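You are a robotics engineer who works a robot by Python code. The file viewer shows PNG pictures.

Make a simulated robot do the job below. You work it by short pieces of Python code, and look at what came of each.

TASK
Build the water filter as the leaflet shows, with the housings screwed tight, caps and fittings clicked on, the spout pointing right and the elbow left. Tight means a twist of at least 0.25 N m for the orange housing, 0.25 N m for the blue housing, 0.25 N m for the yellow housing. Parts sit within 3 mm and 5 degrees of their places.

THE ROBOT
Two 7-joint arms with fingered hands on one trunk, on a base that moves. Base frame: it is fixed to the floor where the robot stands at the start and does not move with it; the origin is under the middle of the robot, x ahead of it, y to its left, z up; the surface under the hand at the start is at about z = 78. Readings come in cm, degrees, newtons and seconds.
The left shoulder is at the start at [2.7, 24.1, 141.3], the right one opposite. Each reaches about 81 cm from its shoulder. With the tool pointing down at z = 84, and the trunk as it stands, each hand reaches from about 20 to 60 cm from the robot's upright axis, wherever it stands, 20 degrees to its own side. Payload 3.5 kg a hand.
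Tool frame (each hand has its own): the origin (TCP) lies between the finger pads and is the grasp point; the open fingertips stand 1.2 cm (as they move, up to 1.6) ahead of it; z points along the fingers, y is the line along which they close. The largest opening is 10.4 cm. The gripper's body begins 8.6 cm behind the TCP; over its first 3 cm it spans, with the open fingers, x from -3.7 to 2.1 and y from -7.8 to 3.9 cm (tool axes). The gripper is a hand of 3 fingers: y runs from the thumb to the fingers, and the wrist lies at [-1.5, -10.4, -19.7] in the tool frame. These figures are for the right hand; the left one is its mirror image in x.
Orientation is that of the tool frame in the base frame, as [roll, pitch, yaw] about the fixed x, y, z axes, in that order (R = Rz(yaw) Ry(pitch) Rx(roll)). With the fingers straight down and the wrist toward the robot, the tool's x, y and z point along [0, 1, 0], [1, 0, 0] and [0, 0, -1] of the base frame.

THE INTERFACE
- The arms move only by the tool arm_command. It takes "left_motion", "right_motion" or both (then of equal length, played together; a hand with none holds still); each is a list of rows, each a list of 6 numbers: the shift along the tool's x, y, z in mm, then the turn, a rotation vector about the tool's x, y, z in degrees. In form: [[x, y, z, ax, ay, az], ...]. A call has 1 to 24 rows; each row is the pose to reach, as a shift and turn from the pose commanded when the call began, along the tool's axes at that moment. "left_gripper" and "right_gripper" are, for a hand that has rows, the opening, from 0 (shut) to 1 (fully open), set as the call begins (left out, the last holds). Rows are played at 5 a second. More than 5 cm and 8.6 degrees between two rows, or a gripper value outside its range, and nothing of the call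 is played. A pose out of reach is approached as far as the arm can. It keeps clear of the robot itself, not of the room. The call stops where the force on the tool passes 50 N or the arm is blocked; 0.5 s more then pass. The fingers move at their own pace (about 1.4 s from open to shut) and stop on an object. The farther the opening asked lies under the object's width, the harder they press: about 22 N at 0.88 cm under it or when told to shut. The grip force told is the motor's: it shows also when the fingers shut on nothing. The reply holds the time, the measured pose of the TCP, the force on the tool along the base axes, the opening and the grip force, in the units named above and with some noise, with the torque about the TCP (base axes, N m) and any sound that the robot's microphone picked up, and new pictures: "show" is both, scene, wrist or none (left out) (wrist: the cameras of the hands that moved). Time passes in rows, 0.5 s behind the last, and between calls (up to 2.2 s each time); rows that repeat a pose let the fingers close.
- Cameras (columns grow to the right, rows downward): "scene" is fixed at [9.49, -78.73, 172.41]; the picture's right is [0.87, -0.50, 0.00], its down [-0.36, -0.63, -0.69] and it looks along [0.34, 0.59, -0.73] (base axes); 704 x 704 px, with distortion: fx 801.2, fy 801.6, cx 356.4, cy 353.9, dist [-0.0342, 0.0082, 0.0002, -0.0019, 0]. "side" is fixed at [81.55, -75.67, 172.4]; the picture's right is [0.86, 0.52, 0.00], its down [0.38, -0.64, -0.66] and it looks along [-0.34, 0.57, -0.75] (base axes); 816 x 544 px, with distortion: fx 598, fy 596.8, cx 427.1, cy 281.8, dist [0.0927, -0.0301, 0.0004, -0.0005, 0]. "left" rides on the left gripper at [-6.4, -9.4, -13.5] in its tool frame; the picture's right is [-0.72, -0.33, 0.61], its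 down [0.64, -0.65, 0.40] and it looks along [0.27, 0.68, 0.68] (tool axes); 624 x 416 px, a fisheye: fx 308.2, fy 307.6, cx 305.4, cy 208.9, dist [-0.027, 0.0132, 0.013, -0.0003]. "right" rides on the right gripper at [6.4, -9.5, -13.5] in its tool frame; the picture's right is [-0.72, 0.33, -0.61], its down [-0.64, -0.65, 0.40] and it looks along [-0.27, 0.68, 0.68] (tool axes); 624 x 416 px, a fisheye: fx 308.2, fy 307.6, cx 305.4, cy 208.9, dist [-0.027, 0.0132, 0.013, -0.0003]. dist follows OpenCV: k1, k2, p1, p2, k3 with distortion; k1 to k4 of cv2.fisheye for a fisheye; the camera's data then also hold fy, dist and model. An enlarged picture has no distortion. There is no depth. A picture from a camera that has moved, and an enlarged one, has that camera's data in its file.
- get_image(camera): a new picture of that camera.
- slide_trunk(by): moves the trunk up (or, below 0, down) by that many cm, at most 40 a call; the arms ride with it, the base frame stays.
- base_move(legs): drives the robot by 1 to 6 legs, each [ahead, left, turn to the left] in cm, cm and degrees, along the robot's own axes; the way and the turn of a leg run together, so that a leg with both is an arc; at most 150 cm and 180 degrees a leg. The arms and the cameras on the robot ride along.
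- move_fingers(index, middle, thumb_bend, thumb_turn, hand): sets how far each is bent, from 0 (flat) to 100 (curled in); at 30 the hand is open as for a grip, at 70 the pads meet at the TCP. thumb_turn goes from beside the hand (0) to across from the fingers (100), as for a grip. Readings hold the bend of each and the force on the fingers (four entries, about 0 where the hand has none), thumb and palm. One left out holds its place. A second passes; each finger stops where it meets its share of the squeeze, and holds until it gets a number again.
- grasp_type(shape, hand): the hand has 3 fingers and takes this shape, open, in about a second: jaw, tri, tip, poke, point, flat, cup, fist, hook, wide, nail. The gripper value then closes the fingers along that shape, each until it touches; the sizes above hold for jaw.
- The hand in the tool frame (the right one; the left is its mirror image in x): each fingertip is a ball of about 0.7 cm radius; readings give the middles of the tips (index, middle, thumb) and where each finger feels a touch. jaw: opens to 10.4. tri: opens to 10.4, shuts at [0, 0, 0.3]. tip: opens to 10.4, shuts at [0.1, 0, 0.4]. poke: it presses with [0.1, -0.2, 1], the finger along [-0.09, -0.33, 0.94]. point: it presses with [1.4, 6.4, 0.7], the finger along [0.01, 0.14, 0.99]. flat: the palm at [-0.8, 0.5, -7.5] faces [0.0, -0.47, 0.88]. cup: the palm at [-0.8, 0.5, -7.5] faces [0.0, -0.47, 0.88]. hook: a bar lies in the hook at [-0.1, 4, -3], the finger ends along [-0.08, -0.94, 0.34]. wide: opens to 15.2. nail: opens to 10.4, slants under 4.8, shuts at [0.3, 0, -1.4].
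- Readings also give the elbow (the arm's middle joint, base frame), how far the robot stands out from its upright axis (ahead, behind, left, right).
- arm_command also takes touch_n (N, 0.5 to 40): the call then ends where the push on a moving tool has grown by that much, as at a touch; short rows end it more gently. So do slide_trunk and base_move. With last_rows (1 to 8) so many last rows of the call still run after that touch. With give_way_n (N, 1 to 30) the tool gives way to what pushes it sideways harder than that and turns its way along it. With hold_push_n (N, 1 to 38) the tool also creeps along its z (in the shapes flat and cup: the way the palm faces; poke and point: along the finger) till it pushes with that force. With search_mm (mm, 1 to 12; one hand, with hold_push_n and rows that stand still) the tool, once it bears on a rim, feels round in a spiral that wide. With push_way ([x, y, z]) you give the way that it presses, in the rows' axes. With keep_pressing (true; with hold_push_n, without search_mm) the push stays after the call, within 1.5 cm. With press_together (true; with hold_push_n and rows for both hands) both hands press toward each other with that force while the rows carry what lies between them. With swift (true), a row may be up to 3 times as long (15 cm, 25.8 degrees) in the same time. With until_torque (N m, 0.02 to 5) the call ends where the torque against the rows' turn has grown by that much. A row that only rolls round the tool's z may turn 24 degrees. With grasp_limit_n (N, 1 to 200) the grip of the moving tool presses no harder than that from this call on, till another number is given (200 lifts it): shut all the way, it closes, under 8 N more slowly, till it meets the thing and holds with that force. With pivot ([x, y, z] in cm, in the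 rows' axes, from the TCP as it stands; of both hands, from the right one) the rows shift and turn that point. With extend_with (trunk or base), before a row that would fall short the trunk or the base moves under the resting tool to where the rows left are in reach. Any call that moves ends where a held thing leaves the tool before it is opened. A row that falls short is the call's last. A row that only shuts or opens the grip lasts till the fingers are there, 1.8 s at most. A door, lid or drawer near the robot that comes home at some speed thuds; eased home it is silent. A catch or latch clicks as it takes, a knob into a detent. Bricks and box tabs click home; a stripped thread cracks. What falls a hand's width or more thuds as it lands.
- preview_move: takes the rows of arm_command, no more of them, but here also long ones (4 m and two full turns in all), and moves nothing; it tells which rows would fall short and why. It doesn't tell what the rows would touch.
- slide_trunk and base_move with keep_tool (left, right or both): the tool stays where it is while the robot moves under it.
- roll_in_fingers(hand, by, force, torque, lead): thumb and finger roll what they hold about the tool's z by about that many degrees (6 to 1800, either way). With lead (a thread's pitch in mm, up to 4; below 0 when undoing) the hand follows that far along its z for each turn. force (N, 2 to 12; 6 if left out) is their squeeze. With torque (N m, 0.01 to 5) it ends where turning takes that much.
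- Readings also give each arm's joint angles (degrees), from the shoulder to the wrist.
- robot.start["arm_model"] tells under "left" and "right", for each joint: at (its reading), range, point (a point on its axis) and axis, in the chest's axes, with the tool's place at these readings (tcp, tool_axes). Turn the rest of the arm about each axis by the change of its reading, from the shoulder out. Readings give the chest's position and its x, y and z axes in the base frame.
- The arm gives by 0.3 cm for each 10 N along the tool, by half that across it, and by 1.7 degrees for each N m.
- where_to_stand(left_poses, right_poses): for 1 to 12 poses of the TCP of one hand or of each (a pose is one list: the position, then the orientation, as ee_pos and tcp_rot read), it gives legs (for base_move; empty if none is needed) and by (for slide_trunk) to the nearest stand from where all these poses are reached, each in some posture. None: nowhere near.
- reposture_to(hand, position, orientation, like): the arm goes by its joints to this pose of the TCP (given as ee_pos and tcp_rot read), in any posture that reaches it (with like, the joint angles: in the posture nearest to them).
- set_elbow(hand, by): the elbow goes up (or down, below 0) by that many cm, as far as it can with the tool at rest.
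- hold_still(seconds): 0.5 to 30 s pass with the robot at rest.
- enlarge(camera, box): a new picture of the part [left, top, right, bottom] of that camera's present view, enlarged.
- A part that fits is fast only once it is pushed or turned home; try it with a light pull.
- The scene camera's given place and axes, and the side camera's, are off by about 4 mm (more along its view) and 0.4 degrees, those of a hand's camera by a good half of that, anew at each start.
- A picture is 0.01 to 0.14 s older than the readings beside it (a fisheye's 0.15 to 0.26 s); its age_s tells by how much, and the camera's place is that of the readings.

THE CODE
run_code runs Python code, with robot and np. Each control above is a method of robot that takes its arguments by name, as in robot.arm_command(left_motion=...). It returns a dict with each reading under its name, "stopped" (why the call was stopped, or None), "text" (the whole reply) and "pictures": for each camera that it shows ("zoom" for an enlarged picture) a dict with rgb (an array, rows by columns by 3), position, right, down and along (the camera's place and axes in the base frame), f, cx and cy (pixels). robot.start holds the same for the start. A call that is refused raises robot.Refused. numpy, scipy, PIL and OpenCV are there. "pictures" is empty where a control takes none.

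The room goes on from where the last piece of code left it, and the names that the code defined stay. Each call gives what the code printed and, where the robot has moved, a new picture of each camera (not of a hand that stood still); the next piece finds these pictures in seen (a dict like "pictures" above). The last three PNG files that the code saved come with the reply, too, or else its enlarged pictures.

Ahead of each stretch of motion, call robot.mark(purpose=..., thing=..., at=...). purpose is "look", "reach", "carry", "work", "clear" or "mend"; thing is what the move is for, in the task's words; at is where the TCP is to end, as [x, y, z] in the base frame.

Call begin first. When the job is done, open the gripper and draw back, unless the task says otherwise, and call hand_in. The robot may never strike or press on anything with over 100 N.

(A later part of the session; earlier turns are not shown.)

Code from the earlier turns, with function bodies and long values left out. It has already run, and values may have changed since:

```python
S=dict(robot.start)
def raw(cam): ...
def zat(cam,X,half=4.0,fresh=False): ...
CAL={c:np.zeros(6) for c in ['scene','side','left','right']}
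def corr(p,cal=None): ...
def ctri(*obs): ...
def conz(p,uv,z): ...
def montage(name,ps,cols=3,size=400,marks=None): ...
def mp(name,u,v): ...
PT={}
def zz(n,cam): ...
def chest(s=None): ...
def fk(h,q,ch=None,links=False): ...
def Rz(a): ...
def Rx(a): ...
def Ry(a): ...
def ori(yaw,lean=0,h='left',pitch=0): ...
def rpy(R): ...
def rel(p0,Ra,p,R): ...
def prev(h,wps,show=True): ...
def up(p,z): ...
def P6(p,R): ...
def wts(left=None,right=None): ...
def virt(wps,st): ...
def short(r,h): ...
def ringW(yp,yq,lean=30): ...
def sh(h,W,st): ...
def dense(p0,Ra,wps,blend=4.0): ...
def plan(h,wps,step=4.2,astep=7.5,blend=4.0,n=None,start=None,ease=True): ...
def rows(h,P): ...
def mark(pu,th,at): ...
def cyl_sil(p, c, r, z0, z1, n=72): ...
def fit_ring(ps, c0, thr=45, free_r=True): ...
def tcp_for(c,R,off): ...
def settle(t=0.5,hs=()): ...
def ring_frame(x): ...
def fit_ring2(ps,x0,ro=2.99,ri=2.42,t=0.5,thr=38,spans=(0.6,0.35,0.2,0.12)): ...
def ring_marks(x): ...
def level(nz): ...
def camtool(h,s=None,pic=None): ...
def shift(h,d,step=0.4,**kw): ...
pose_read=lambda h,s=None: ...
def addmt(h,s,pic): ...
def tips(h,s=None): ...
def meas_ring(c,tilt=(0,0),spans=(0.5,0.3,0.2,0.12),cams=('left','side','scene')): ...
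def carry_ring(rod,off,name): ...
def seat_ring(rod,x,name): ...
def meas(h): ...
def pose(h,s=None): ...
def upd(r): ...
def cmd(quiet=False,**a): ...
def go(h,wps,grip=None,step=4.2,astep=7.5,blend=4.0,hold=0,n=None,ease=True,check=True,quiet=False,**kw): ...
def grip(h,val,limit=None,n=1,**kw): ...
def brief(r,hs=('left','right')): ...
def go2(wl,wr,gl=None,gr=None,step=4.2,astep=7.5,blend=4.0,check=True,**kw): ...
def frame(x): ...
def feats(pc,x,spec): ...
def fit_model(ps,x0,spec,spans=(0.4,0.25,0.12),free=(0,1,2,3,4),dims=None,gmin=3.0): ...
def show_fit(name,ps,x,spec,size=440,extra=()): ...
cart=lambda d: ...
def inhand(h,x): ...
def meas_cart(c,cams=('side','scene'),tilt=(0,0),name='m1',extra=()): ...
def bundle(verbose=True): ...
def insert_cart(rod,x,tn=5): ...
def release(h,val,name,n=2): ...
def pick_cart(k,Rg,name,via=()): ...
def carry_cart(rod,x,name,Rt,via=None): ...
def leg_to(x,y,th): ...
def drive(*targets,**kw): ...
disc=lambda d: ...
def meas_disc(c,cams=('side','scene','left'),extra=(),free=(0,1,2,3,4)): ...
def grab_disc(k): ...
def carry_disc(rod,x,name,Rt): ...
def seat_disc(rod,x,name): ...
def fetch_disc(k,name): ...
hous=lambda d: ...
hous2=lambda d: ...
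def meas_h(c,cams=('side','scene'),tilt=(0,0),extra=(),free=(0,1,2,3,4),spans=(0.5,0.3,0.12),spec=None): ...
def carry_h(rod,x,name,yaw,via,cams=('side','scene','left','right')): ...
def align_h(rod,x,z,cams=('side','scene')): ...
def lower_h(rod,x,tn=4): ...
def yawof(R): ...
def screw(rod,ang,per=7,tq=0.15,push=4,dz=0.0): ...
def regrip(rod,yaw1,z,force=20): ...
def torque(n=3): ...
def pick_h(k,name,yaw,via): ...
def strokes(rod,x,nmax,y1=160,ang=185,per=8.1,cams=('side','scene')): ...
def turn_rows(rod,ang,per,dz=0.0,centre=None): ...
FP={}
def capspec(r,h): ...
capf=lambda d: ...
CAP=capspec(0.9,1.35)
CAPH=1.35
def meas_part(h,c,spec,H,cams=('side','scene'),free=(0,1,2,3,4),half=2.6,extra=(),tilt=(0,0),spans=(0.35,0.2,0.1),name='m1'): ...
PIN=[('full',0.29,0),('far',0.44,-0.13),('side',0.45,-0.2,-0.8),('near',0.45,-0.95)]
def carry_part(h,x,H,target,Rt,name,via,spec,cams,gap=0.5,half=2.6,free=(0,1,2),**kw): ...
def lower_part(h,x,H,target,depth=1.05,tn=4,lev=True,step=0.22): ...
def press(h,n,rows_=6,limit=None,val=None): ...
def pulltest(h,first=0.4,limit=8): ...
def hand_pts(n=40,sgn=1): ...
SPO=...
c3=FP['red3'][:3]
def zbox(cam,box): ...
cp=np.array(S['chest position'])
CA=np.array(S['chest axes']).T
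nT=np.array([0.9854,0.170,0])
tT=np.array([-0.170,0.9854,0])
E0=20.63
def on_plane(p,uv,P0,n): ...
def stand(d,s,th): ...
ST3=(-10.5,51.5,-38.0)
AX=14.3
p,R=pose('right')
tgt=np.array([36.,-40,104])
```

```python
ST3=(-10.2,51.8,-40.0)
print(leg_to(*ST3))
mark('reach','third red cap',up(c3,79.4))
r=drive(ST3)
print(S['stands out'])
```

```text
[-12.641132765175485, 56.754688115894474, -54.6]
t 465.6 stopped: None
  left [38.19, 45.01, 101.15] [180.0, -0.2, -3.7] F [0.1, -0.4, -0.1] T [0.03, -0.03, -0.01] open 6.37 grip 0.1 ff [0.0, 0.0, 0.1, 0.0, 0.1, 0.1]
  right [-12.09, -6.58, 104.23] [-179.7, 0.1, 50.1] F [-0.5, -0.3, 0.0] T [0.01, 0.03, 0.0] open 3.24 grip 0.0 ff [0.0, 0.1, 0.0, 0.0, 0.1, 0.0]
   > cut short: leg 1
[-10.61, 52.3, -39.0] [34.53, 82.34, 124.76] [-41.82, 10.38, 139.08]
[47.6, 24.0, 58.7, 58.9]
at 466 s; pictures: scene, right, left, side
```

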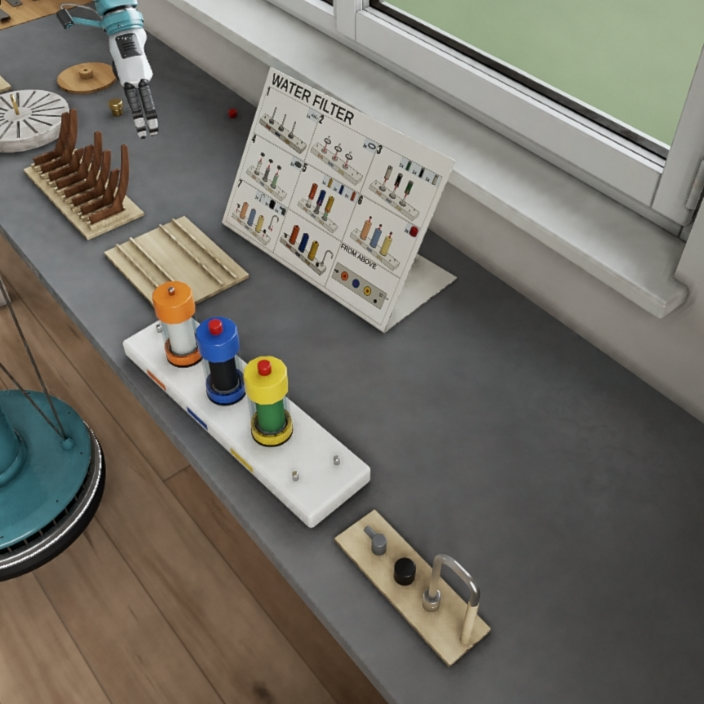

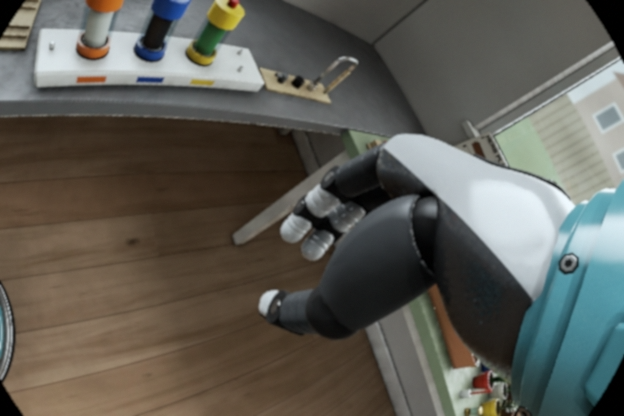

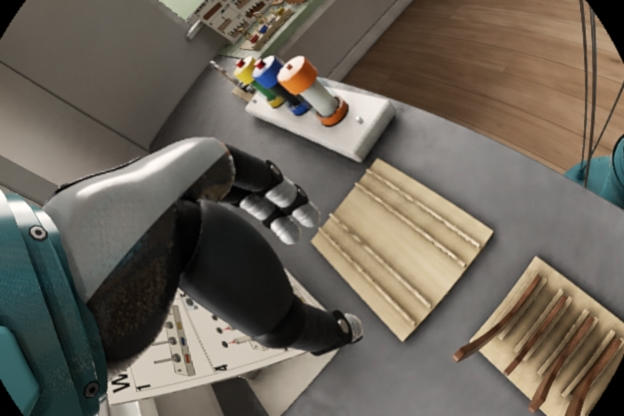

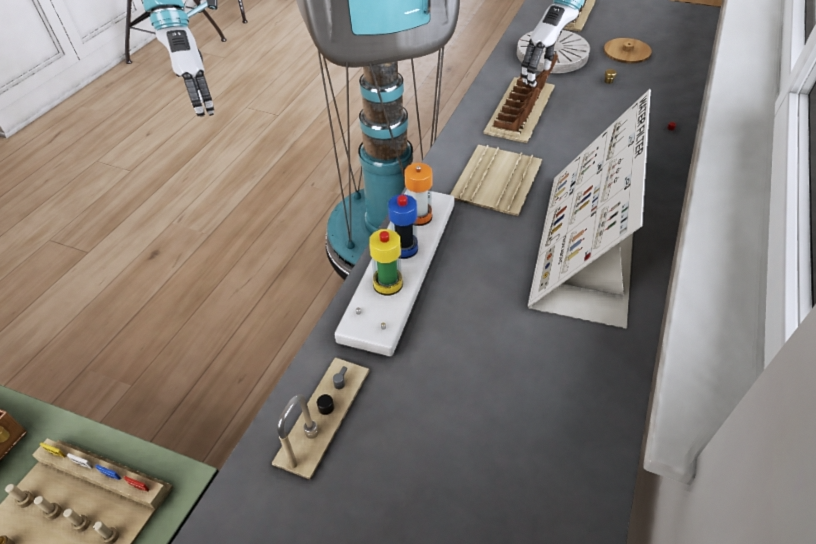

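```python
print(r['text'])
for c in CAL: raw(c)
allp=[];
for k,cams in [('stubL',('scene','left','right')),('stubN',('scene','side')),('stubF',('scene','side')),('pin1',('scene','side'))]:
    ps=[zat(c,PT[k]-[0,0,0.5],1.6) for c in cams]
    x,e,n=fit_model(ps,[*PT[k],0,0],PIN,spans=(0.3,0.15,0.08),free=(0,1,2),gmin=1.5);print(k,PT[k],x,e,n)
    FP[k]=x;allp+=[(p,x) for p in ps]
montage('m1',[p for p,x in allp],3,400,{i:[feats(corr(p),x,PIN)[0]] for i,(p,x) in enumerate(allp)})
```

```text
t: 465.6
left_ee_pos: [38.19, 45.01, 101.15]
left_tcp_rot: [180.0, -0.2, -3.7]
left_contact_force: [0.1, -0.4, -0.1]
left_wrist_torque: [0.03, -0.03, -0.01]
left_opening: 6.37
left_grasp_force: 0.1
left_shape: tri
left_bend: [46.0, 46.0, 45.0, 100.0]
left_finger forces: [0.0, 0.0, 0.1, 0.0, 0.1, 0.1]
left_fingertips: [[-0.94, 3.75, 0.47], [0.92, 3.8, 0.4], [-0.03, -3.93, 0.33]]
left_joint angles: [73.2, 72.7, -80.5, 117.3, 87.5, -47.1, -13.5]
left_elbow: [34.53, 82.34, 124.76]
right_ee_pos: [-12.09, -6.58, 104.23]
right_tcp_rot: [-179.7, 0.1, 50.1]
right_contact_force: [-0.5, -0.3, 0.0]
right_wrist_torque: [0.01, 0.03, 0.0]
right_opening: 3.24
right_grasp_force: 0.0
right_shape: tri
right_bend: [57.0, 57.0, 57.0, 100.0]
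right_finger forces: [0.0, 0.1, 0.0, 0.0, 0.1, 0.0]
right_fingertips: [[0.89, 2.31, 0.35], [-0.91, 2.35, 0.42], [-0.08, -2.55, 0.29]]
right_joint angles: [26.6, 115.1, -49.9, 125.3, 68.0, -24.0, 41.4]
right_elbow: [-41.82, 10.38, 139.08]
trunk travel left (down, up): [-37.9, 37.5]
robot x, y, heading: [-10.61, 52.3, -39.0]
stands out: [47.6, 24.0, 58.7, 58.9]
chest position: [-8.67, 50.4, 128.37]
chest axes: [[0.7734, -0.6297, -0.0732], [0.6314, 0.7755, -0.0003], [0.0569, -0.046, 0.9973]]
cut short: leg 1
stubL [26.93 15.21 82.95] [26.95 15.34 82.89  0.    0.  ] 0.028 248
stubN [ 33.15 -20.84  82.95] [ 33.11 -20.88  82.95   0.     0.  ] 0.027 170
stubF [ 39.27 -21.35  82.95] [ 39.23 -21.35  82.93   0.     0.  ] 0.021 171
pin1 [28.69  8.46 95.47] [28.67  8.46 95.48  0.    0.  ] 0.026 169
at 466 s; pictures: m1.png
```

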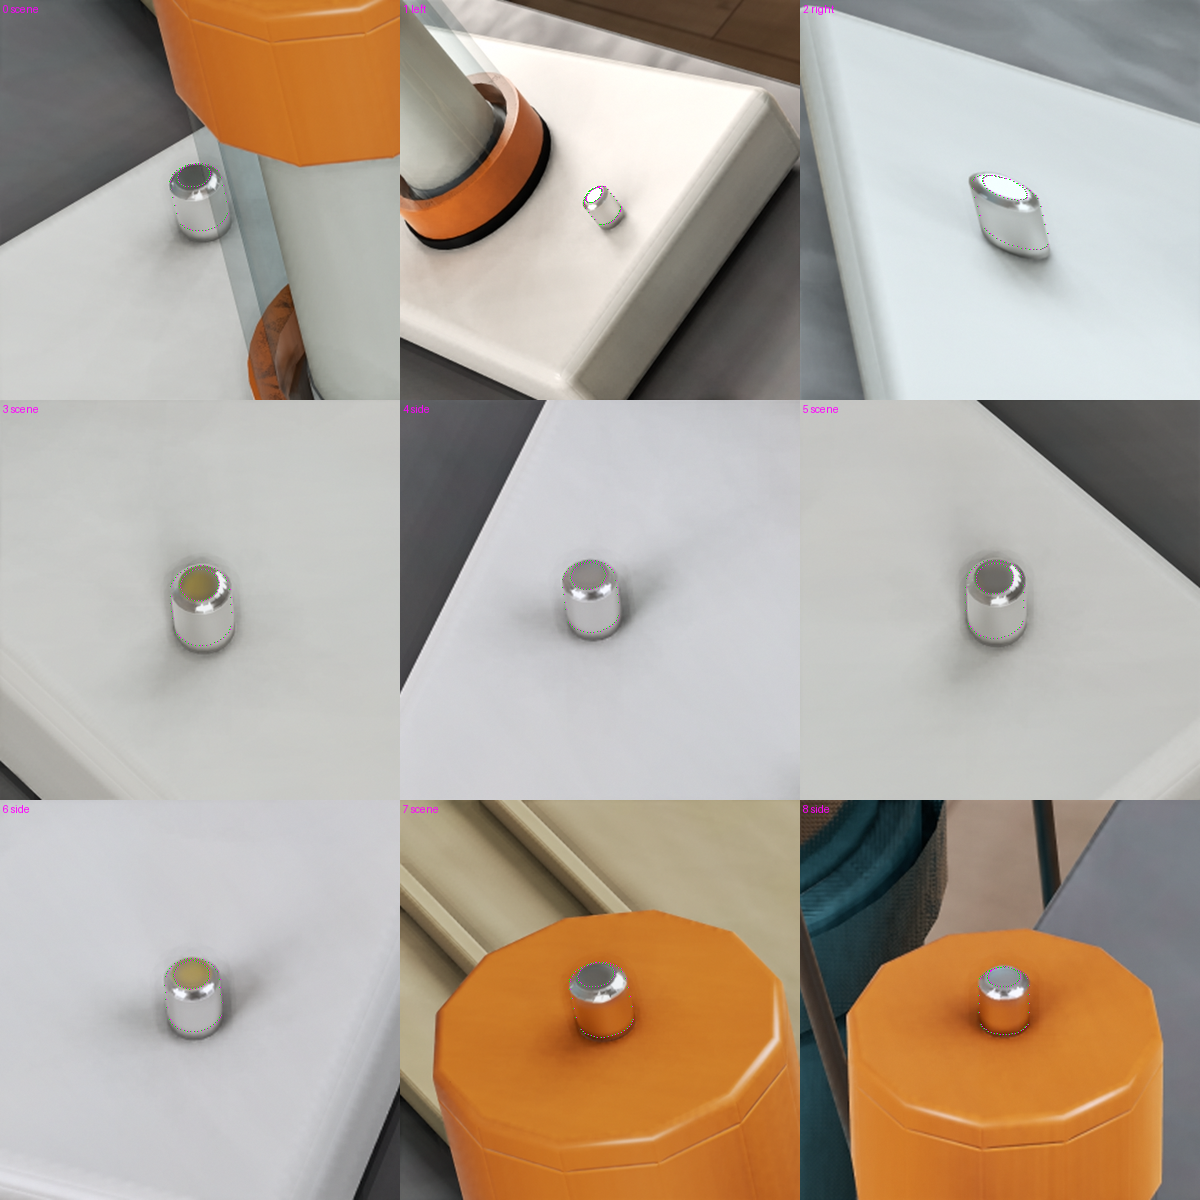

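```python
Rl=ori(10)
mark('reach','third red cap',up(c3,79.4))
W=[(np.array([46,59,103.]),ori(-45),6),(np.array([56,73,96.]),ori(5),6),(up(c3,83.5)-Rl[:,1]*1.6,Rl)]
go('left',W,grip=0.30,hold=2)
print(S['left_elbow'],S['left_joint angles'],S['left_fingertips'])
x=meas_part('left',c3,CAP,CAPH,cams=('side','scene','left'),free=(0,1,2),half=2.2)
for cams in [('side','left'),('side','scene')]:
    print(cams,fit_model([zat(c,c3-[0,0,0.8],2.2) for c in cams],x,CAP,spans=(0.3,0.15,0.08),free=(0,1,2),gmin=1.5))
x0=x.copy();x0[2]=79.53
print('left only',fit_model([zat('left',c3-[0,0,0.8],2.2)],x0,CAP,spans=(0.3,0.15,0.08),free=(0,1),gmin=1.5))
```

```text
t 469.6 stopped: None
  left [64.11, 75.34, 83.43] [179.9, 0.3, 99.9] F [0.9, -1.1, -0.3] T [-0.01, 0.01, -0.07] open 3.01 grip 0.1 ff [0.0, 0.0, 0.0, 0.0, 0.0, 0.0]
   > left_mean force: [0.12, 0.35, -0.3]
[33.31, 83.1, 120.94] [59.2, 71.1, -97.0, 63.2, 47.7, -28.3, 80.4] [[-0.84, 2.33, 0.38], [0.96, 2.3, 0.47], [-0.07, -2.42, 0.36]]
part [65.76 75.69 79.51  0.    0.  ] 0.014 147 bottom [65.76 75.69 78.16] [0.06 1.67 3.94] [-0.  0. -1.]
('side', 'left') (array([65.75, 75.68, 79.51,  0.  ,  0.  ]), 0.017, 99)
('side', 'scene') (array([65.8 , 75.82, 79.45,  0.  ,  0.  ]), 0.01, 99)
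left only (array([65.71, 75.66, 79.53,  0.  ,  0.  ]), 0.006, 50)
at 470 s; pictures: scene, left, side, m1.png
```

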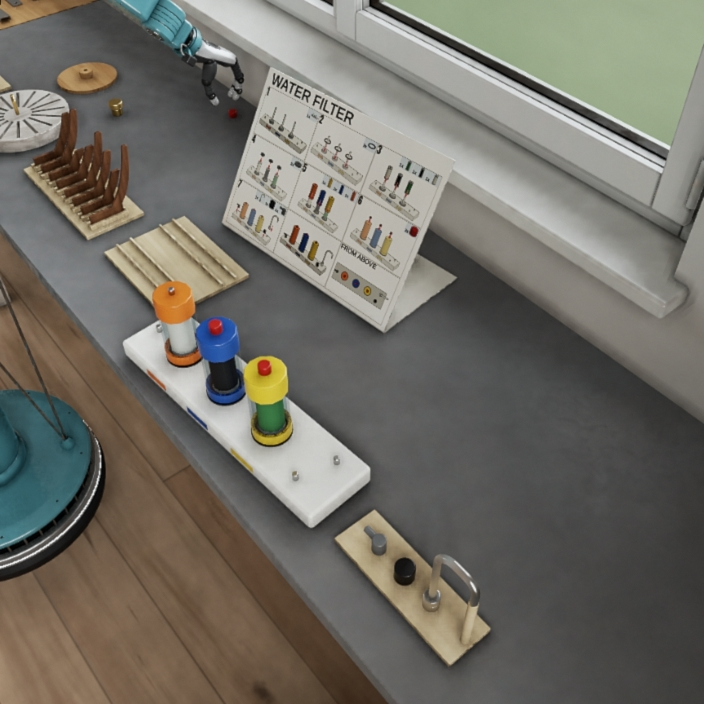

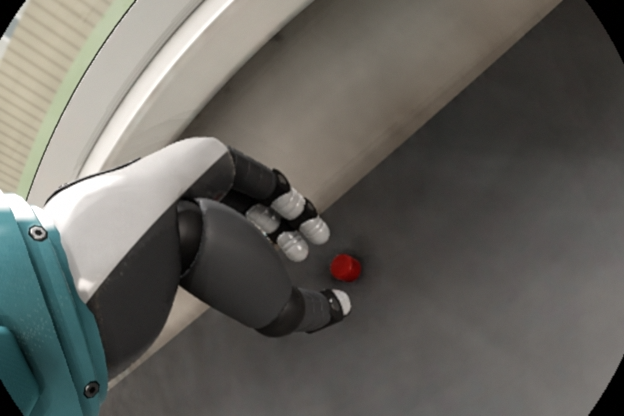

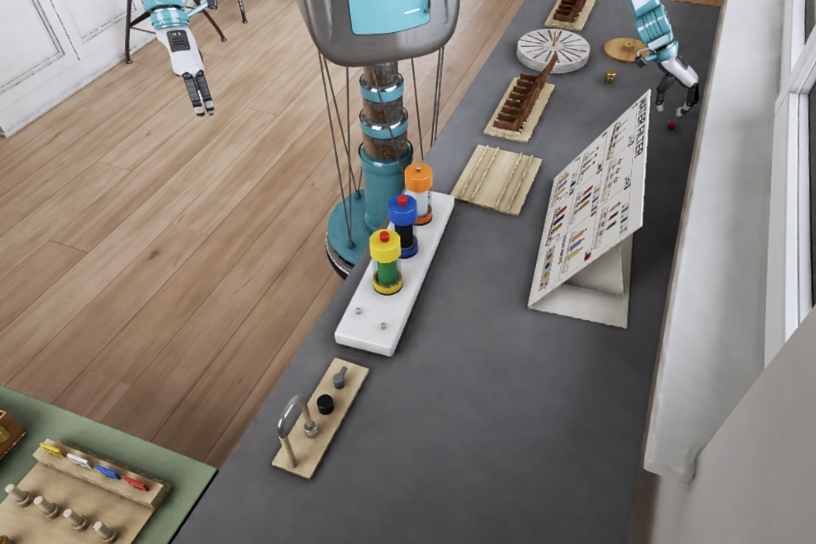

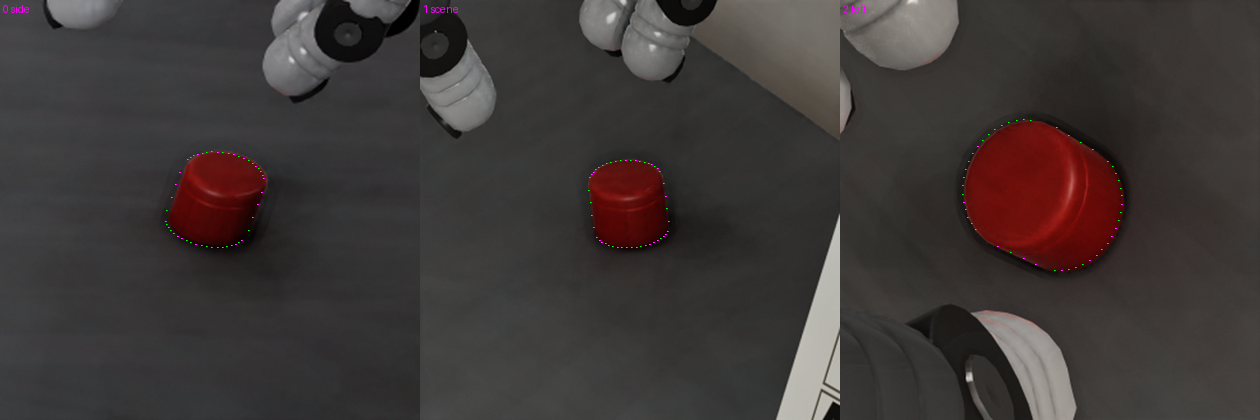

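```python
c3=np.array([65.73,75.67,79.52])
g=up(c3,79.42)+Rl[:,1]*0.1
go('left',[(up(g,81.6),Rl,1.0),(g,Rl)],step=1.0,hold=1)
grip('left',0.0,10)
print(S['left_fingertips'])
x=meas_part('left',c3,CAP,CAPH,cams=('side','scene','left'),free=(0,1,2),half=2.2)
```

```text
t 471.3 stopped: None
  left [65.77, 75.8, 79.41] [-179.7, -0.2, 100.0] F [0.1, -0.1, 1.3] T [0.02, -0.01, 0.02] open 3.01 grip 0.2 ff [0.0, 0.1, 0.0, 0.0, 0.0, 0.1]
t 472.8 stopped: None
  left [65.77, 75.84, 79.43] [-179.7, -0.3, 100.0] F [0.5, -0.1, 0.4] T [-0.01, -0.04, -0.03] open 1.06 grip 9.5 ff [4.4, 5.1, 0.1, 0.0, 8.7, 0.0]
   > left_mean force: [-0.05, -0.04, 0.08]
   > left_touch: [[-0.48, 0.71, 0.28], [0.61, 0.95, 0.21], [-0.03, -0.75, 0.08]]
[[-0.91, 0.95, 0.41], [0.86, 1.31, 0.36], [0.03, -1.28, 0.26]]
part [65.99 75.96 79.64  0.    0.  ] 0.019 137 bottom [65.99 75.96 78.29] [ 0.15  0.21 -0.21] [ 0. -0. -1.]
at 473 s; pictures: scene, left, side, m1.png
```

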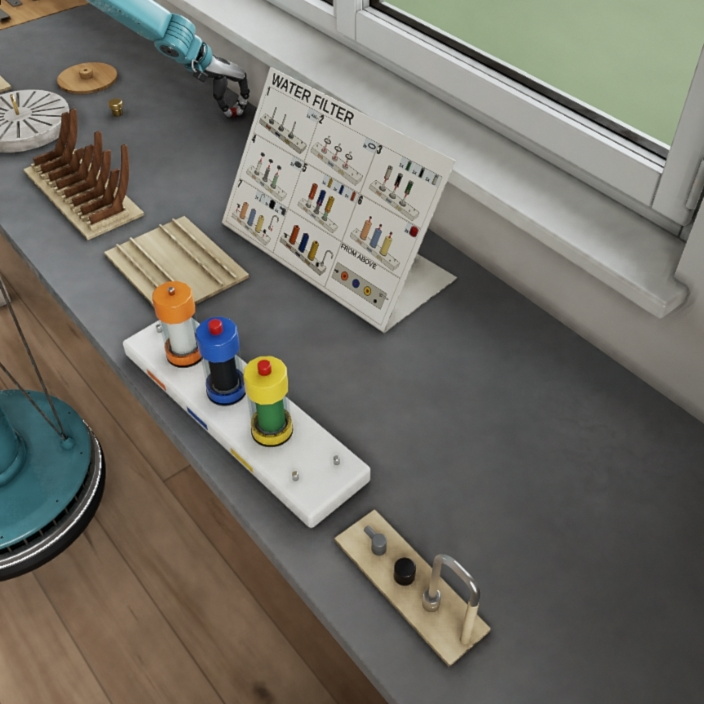

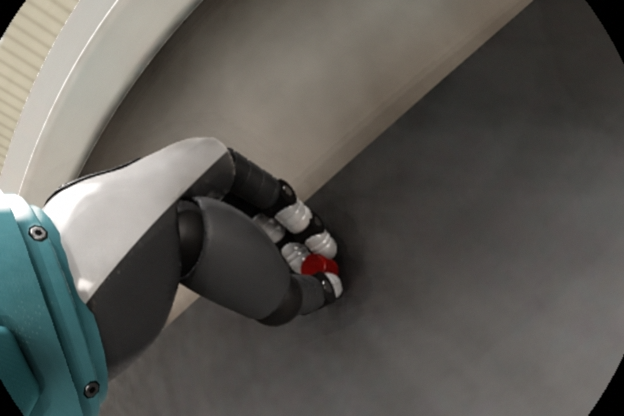

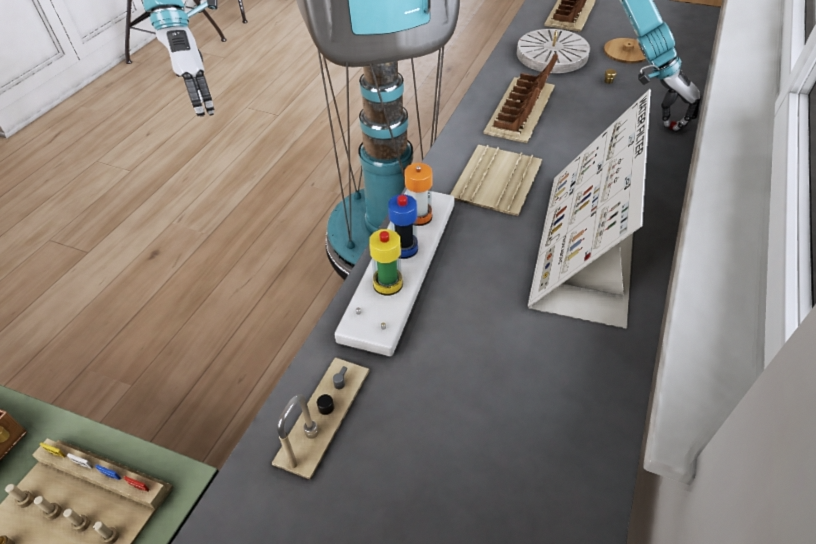

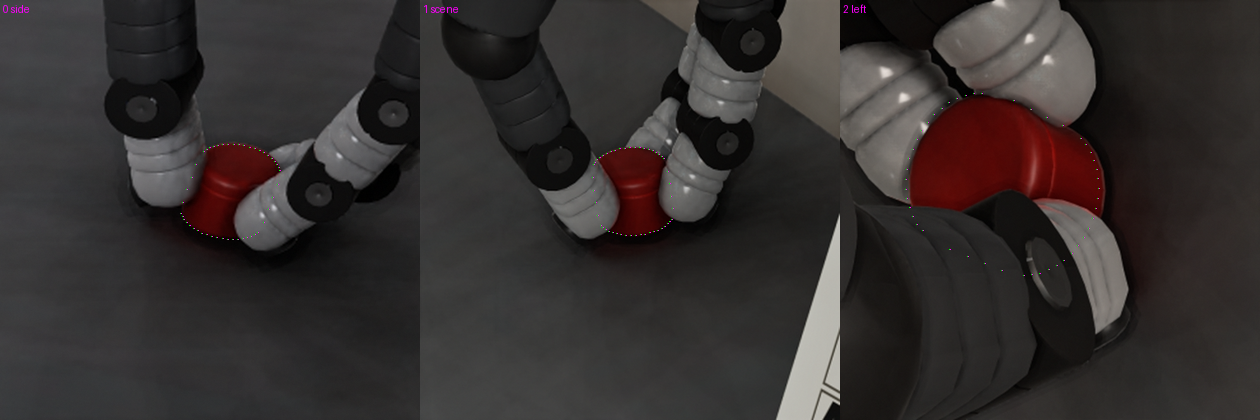

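```python
ST4=(-11.5,1.0,10.0)
def to_now(p,R,st): return virt([(p,R)],(*st,0))[0]
Rp=ori(5)
pt,Rt=to_now(np.array([27.5,17,103.5]),Rp,ST4);print(pt,yawof(Rt))
print(sh('left',[(np.array([27.5,17,103.5]),Rp),(up(PT['pin1'],100),Rp),(up(PT['pin1'],95.4),Rp)],(*ST4,0)))
p,R=pose('left')
W=[(p+[-0.8,-0.1,3],Rl,2),(np.array([55,72,98.]),ori(2),7),(np.array([43,57,104.]),ori(-20),7),(pt,Rt)]
P=plan('left',W,4.2,7.5,4.0);print(len(P));print(short(robot.preview_move(left_motion=rows('left',P)),'left'))
print(np.array([q[0] for q in P]))
```

```text
[ 27.06  33.38 103.5 ] -44.00000000000001
ok
18
ok
[[ 65.12  75.67  81.83]
 [ 63.1   74.97  85.4 ]
 [ 60.88  74.16  88.85]
 [ 58.67  73.35  92.29]
 [ 56.32  72.12  95.51]
 [ 53.79  70.05  98.09]
 [ 51.24  67.29  99.87]
 [ 48.74  64.18 101.13]
 [ 46.25  61.06 102.35]
 [ 43.78  57.82 103.26]
 [ 41.34  54.47 103.77]
 [ 38.97  51.03 103.87]
 [ 36.64  47.57 103.8 ]
 [ 34.3   44.11 103.73]
 [ 31.97  40.65 103.65]
 [ 29.63  37.19 103.58]
 [ 27.88  34.59 103.53]
 [ 27.06  33.38 103.5 ]]
at 473 s; pictures: scene, side
```

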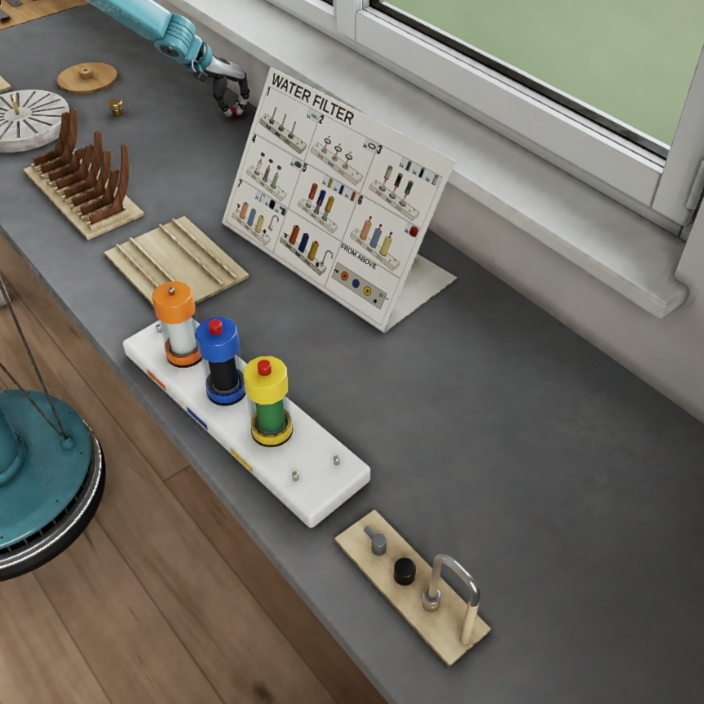

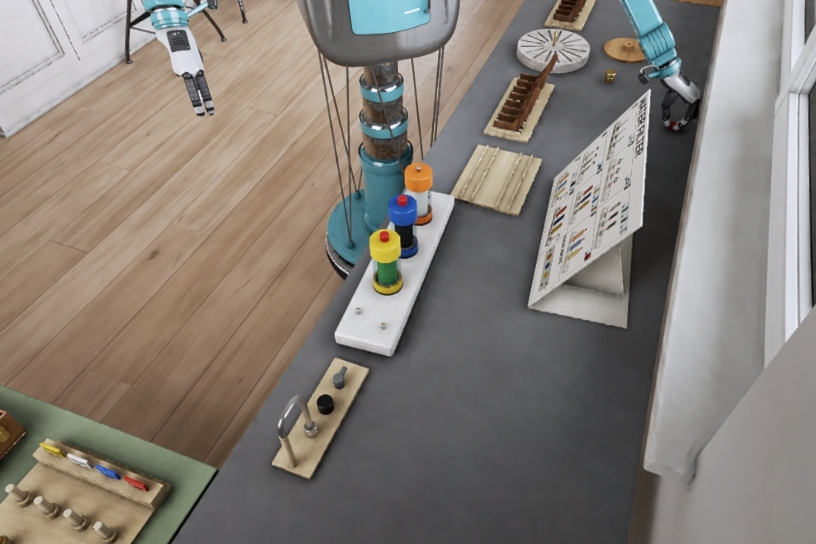

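```python
mark('carry','third red cap',up(PT['pin1'],95.7))
go('left',W)
print(S['left_elbow'],S['left_fingertips'],S['stands out'])
```

```text
t 476.9 stopped: None
  left [27.05, 33.22, 103.42] [179.9, 0.1, 45.7] F [-0.9, -0.2, 0.3] T [-0.04, -0.03, 0.02] open 0.97 grip 9.8 ff [4.6, 6.1, 0.0, 0.0, 8.7, 0.1]
   > left_touch: [[-0.55, 0.71, 0.28], [0.57, 0.92, 0.31], [0.05, -0.66, 0.17]]
[37.5, 64.15, 121.26] [[-1.0, 0.9, 0.45], [0.89, 1.23, 0.43], [0.14, -1.25, 0.27]] [46.4, 24.0, 45.8, 58.8]
at 477 s; pictures: scene, left, side
```

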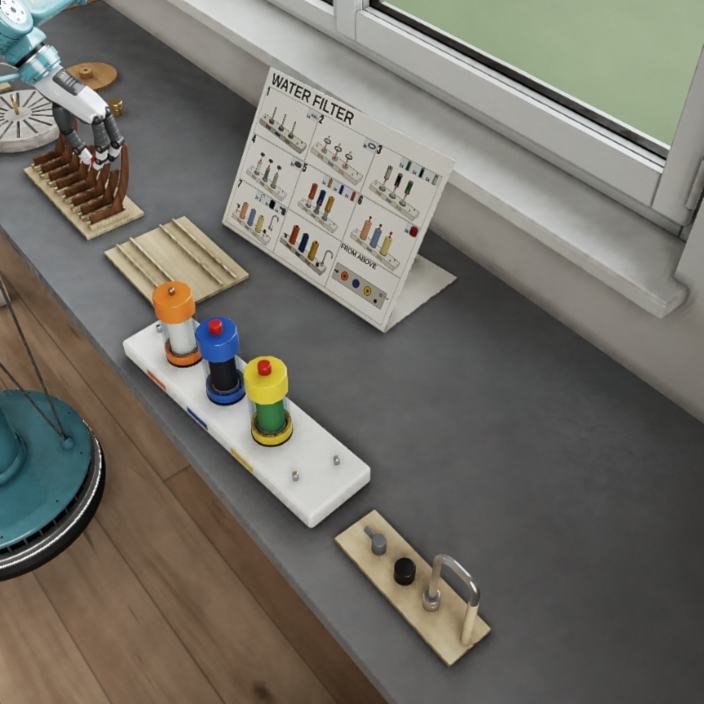

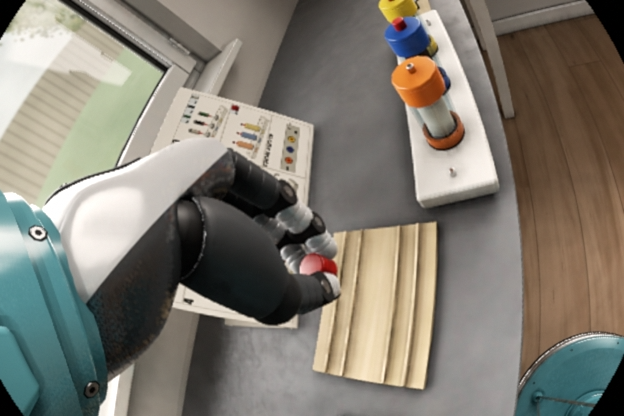

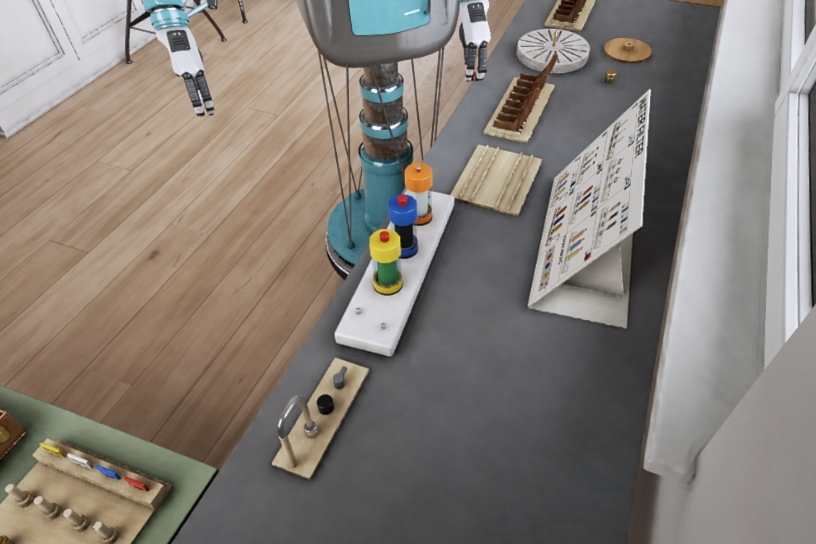

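```python
for c in CAL: raw(c)
ps=[zat(c,FP['elbow'][:3]+[-0.1,0.7,-1],2.6) for c in ('scene','side')]+[zat('right',FP['elbow'][:3]+[-0.1,0.7,-1],4)]
ps+=[zat(c,[40.5,-47,86.5],8) for c in ('scene','side')]+[zat('right',[40.5,-47,86.5],9)]
montage('m1',ps,3,500)
ps2=[zbox('scene',[222,185,292,255]),zbox('scene',[272,212,342,282]),zbox('scene',[325,238,400,313])]
montage('m2',ps2,3,500)
print(SPO)
```

```text
[[ 40.   -44.27  81.  ]
 [ 40.   -44.27  82.03]
 [ 40.   -44.27  83.07]
 [ 40.   -44.27  84.1 ]
 [ 40.   -44.27  85.13]
 [ 40.   -44.27  86.17]
 [ 40.   -44.27  87.2 ]
 [ 40.   -44.27  88.23]
 [ 40.   -44.27  89.27]
 [ 40.   -44.27  90.3 ]
 [ 39.98 -44.27  90.3 ]
 [ 40.   -44.37  91.08]
 [ 40.05 -44.67  91.8 ]
 [ 40.14 -45.14  92.42]
 [ 40.24 -45.76  92.9 ]
 [ 40.37 -46.47  93.2 ]
 [ 40.5  -47.24  93.3 ]
 [ 40.63 -48.01  93.2 ]
 [ 40.76 -48.73  92.9 ]
 [ 40.86 -49.34  92.42]
 [ 40.95 -49.81  91.8 ]
 [ 41.   -50.11  91.08]
 [ 41.02 -50.21  90.3 ]
 [ 41.03 -50.21  80.  ]
 [ 41.03 -50.21  81.14]
 [ 41.03 -50.21  82.29]
 [ 41.03 -50.21  83.43]
 [ 41.03 -50.21  84.58]
 [ 41.03 -50.21  85.72]
 [ 41.03 -50.21  86.87]
 [ 41.03 -50.21  88.01]
 [ 41.03 -50.21  89.16]
 [ 41.03 -50.21  90.3 ]]
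at 477 s; pictures: m1.png, m2.png
```

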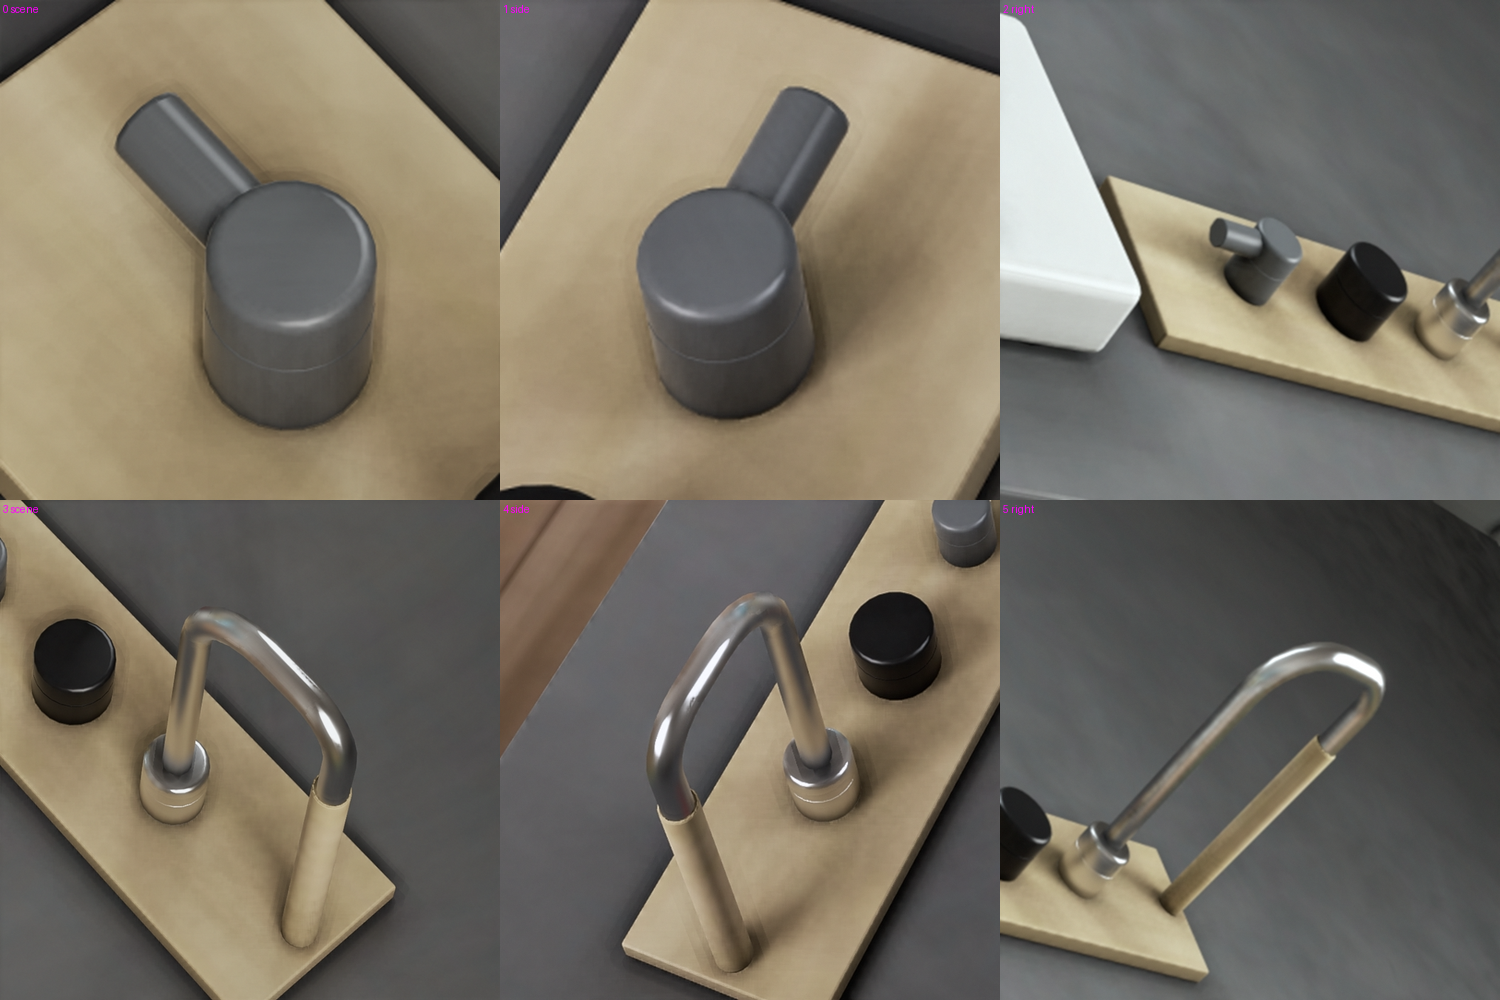

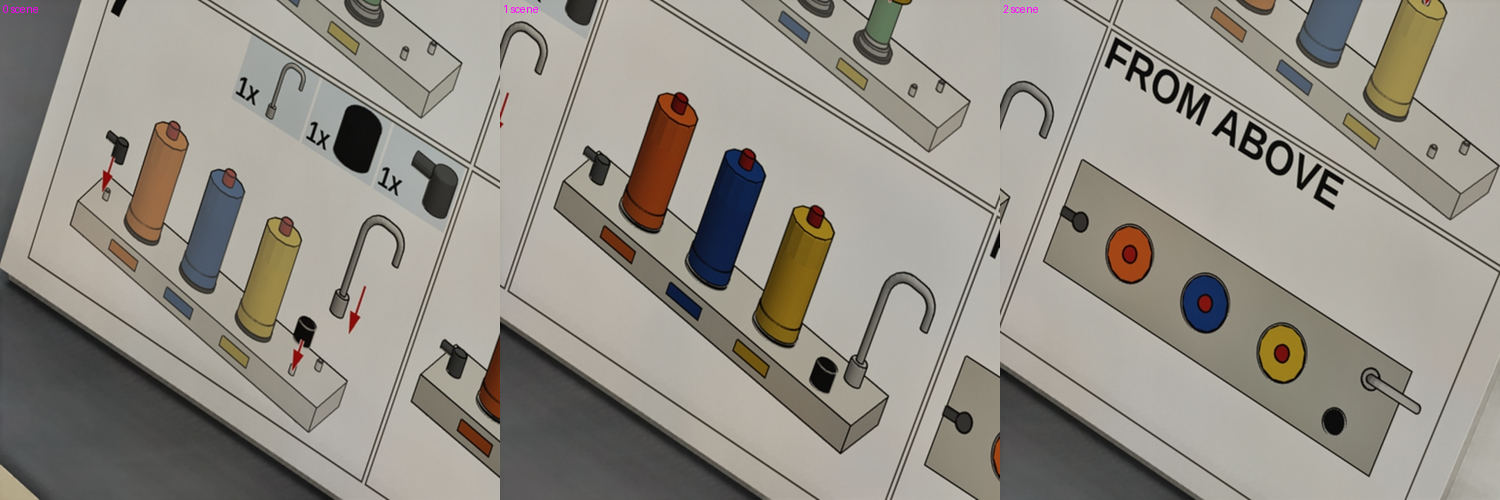

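```python
print(leg_to(*ST4))
mark('carry','third red cap',up(PT['pin1'],95.7))
r=drive(ST4)
print(S['left_fingertips'])
```

```text
[12.351136660810052, -51.46476223018898, 49.0]
t 480.1 stopped: None
  left [27.12, 17.03, 103.47] [-180.0, -0.2, 95.1] F [0.0, 1.0, -0.3] T [0.0, 0.0, -0.03] open 0.94 grip 10.0 ff [4.8, 5.8, 0.0, 0.0, 8.1, 0.0]
  right [31.76, -38.68, 104.23] [-179.9, 0.1, 99.3] F [0.6, -0.2, 0.0] T [0.0, 0.01, -0.01] open 3.24 grip 0.0 ff [0.1, 0.1, 0.1, 0.0, 0.1, 0.0]
   > left_touch: [[-0.69, 0.69, 0.28], [0.62, 0.94, 0.21], [0.01, -0.67, 0.15]]
[-11.56, 0.53, 10.2] [10.74, 44.76, 121.04] [-0.14, -50.17, 139.2]
[[-1.0, 0.9, 0.45], [0.89, 1.23, 0.43], [0.02, -1.23, 0.25]]
at 480 s; pictures: scene, right, left, side
```

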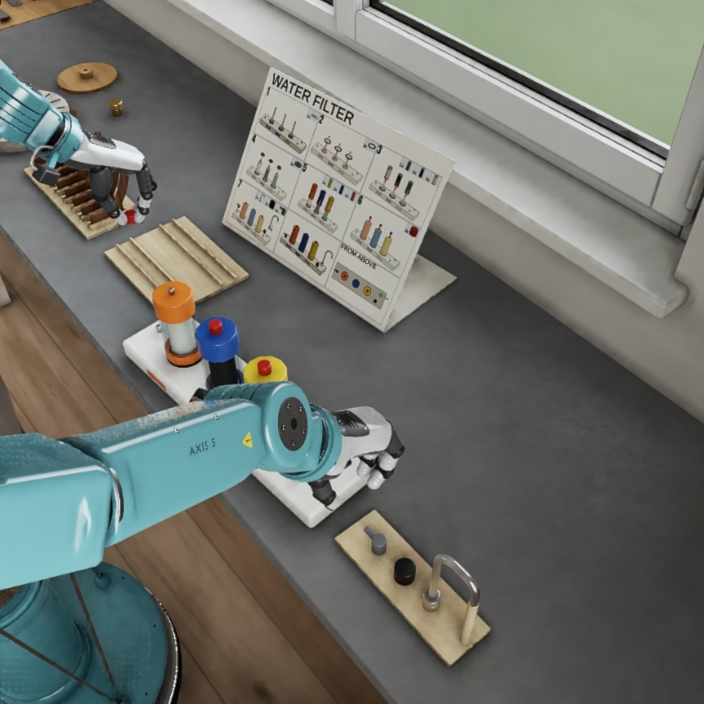

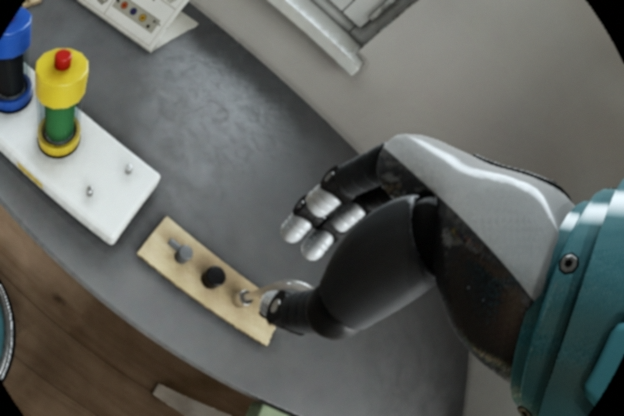

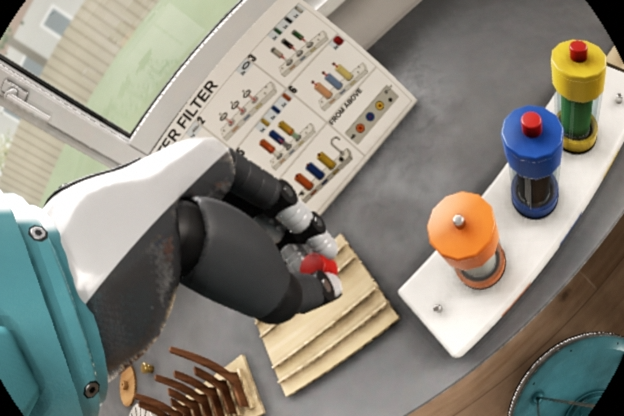

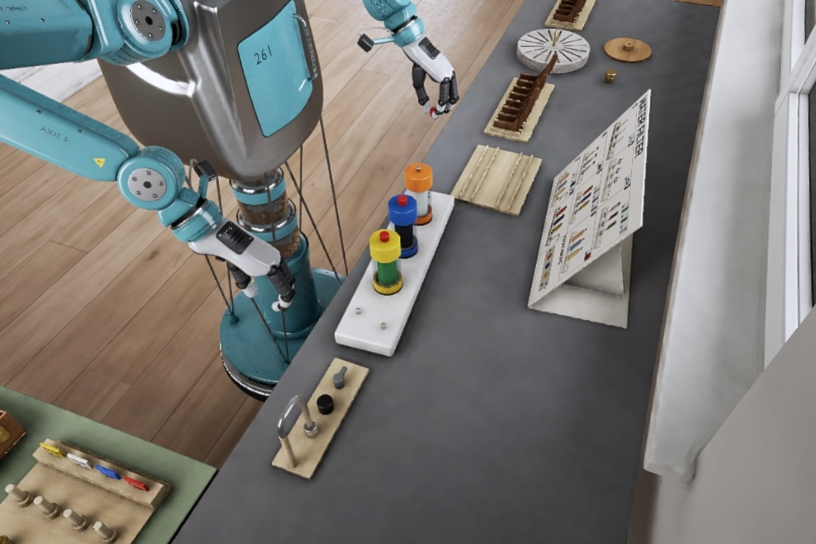

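```python
p,R=pose('left')
x=meas_part('left',p+R@[0.15,0.21,-0.21],CAP,CAPH,cams=('side','scene','left'),free=(0,1,2,3,4),half=2.2,spans=(0.25,0.15,0.08))
```

```text
part [ 27.34  17.22 103.64   2.98   3.88] 0.016 125 bottom [ 27.25  17.29 102.29] [ 0.11  0.24 -0.17] [-0.05  0.06 -1.  ]
at 480 s; pictures: m1.png
```

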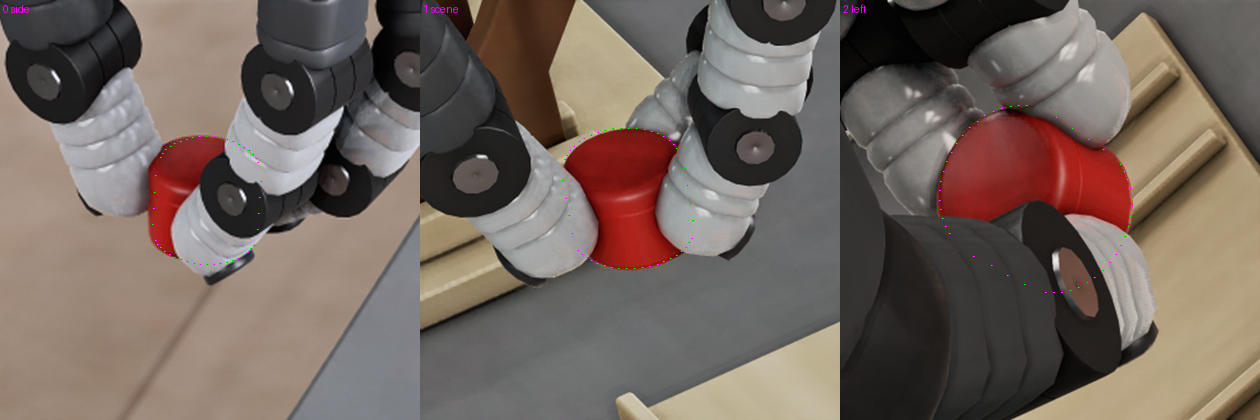

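```python
PT['pin1']=np.array([28.68,8.46,95.48])
offc,nzc=inhand('left',x);p,R=pose('left')
nz=R@nzc;nz=np.array([nz[0]*0.75,nz[1]*0.75,nz[2]]);nz/=np.linalg.norm(nz)
Rt=level(nz)@R
x=carry_part('left',x,CAPH,PT['pin1'],Rt,'third red cap',[],CAP,('side','scene','left'),half=2.2,free=(0,1,2,3,4),step=2.5)
print(fit_model([zat(c,PT['pin1']-[0,0,0.5],1.6) for c in ('scene','side')],[*PT['pin1'],0,0],PIN,spans=(0.15,0.08),free=(0,1,2),gmin=1.5))
```

```text
t 481.7 stopped: None
  left [28.59, 8.15, 97.06] [177.4, 2.2, 95.2] F [-0.4, 0.2, -0.2] T [0.0, 0.02, 0.02] open 0.94 grip 10.2 ff [4.9, 5.8, 0.0, 0.0, 8.1, 0.0]
   > left_mean force: [0.18, -0.33, -0.41]
   > left_touch: [[-0.58, 0.68, 0.35], [0.54, 0.91, 0.34], [0.01, -0.72, 0.23]]
predicted bottom [28.74  8.39 95.91] target [28.68  8.46 95.48]
part [28.73  8.2  97.37  3.9  -0.42] 0.029 133 bottom [28.74  8.29 96.02] [-0.05  0.2  -0.27] [-0.11  0.03 -0.99]
(array([28.68,  8.49, 95.47,  0.  ,  0.  ]), 0.019, 119)
at 482 s; pictures: scene, left, side, m1.png
```

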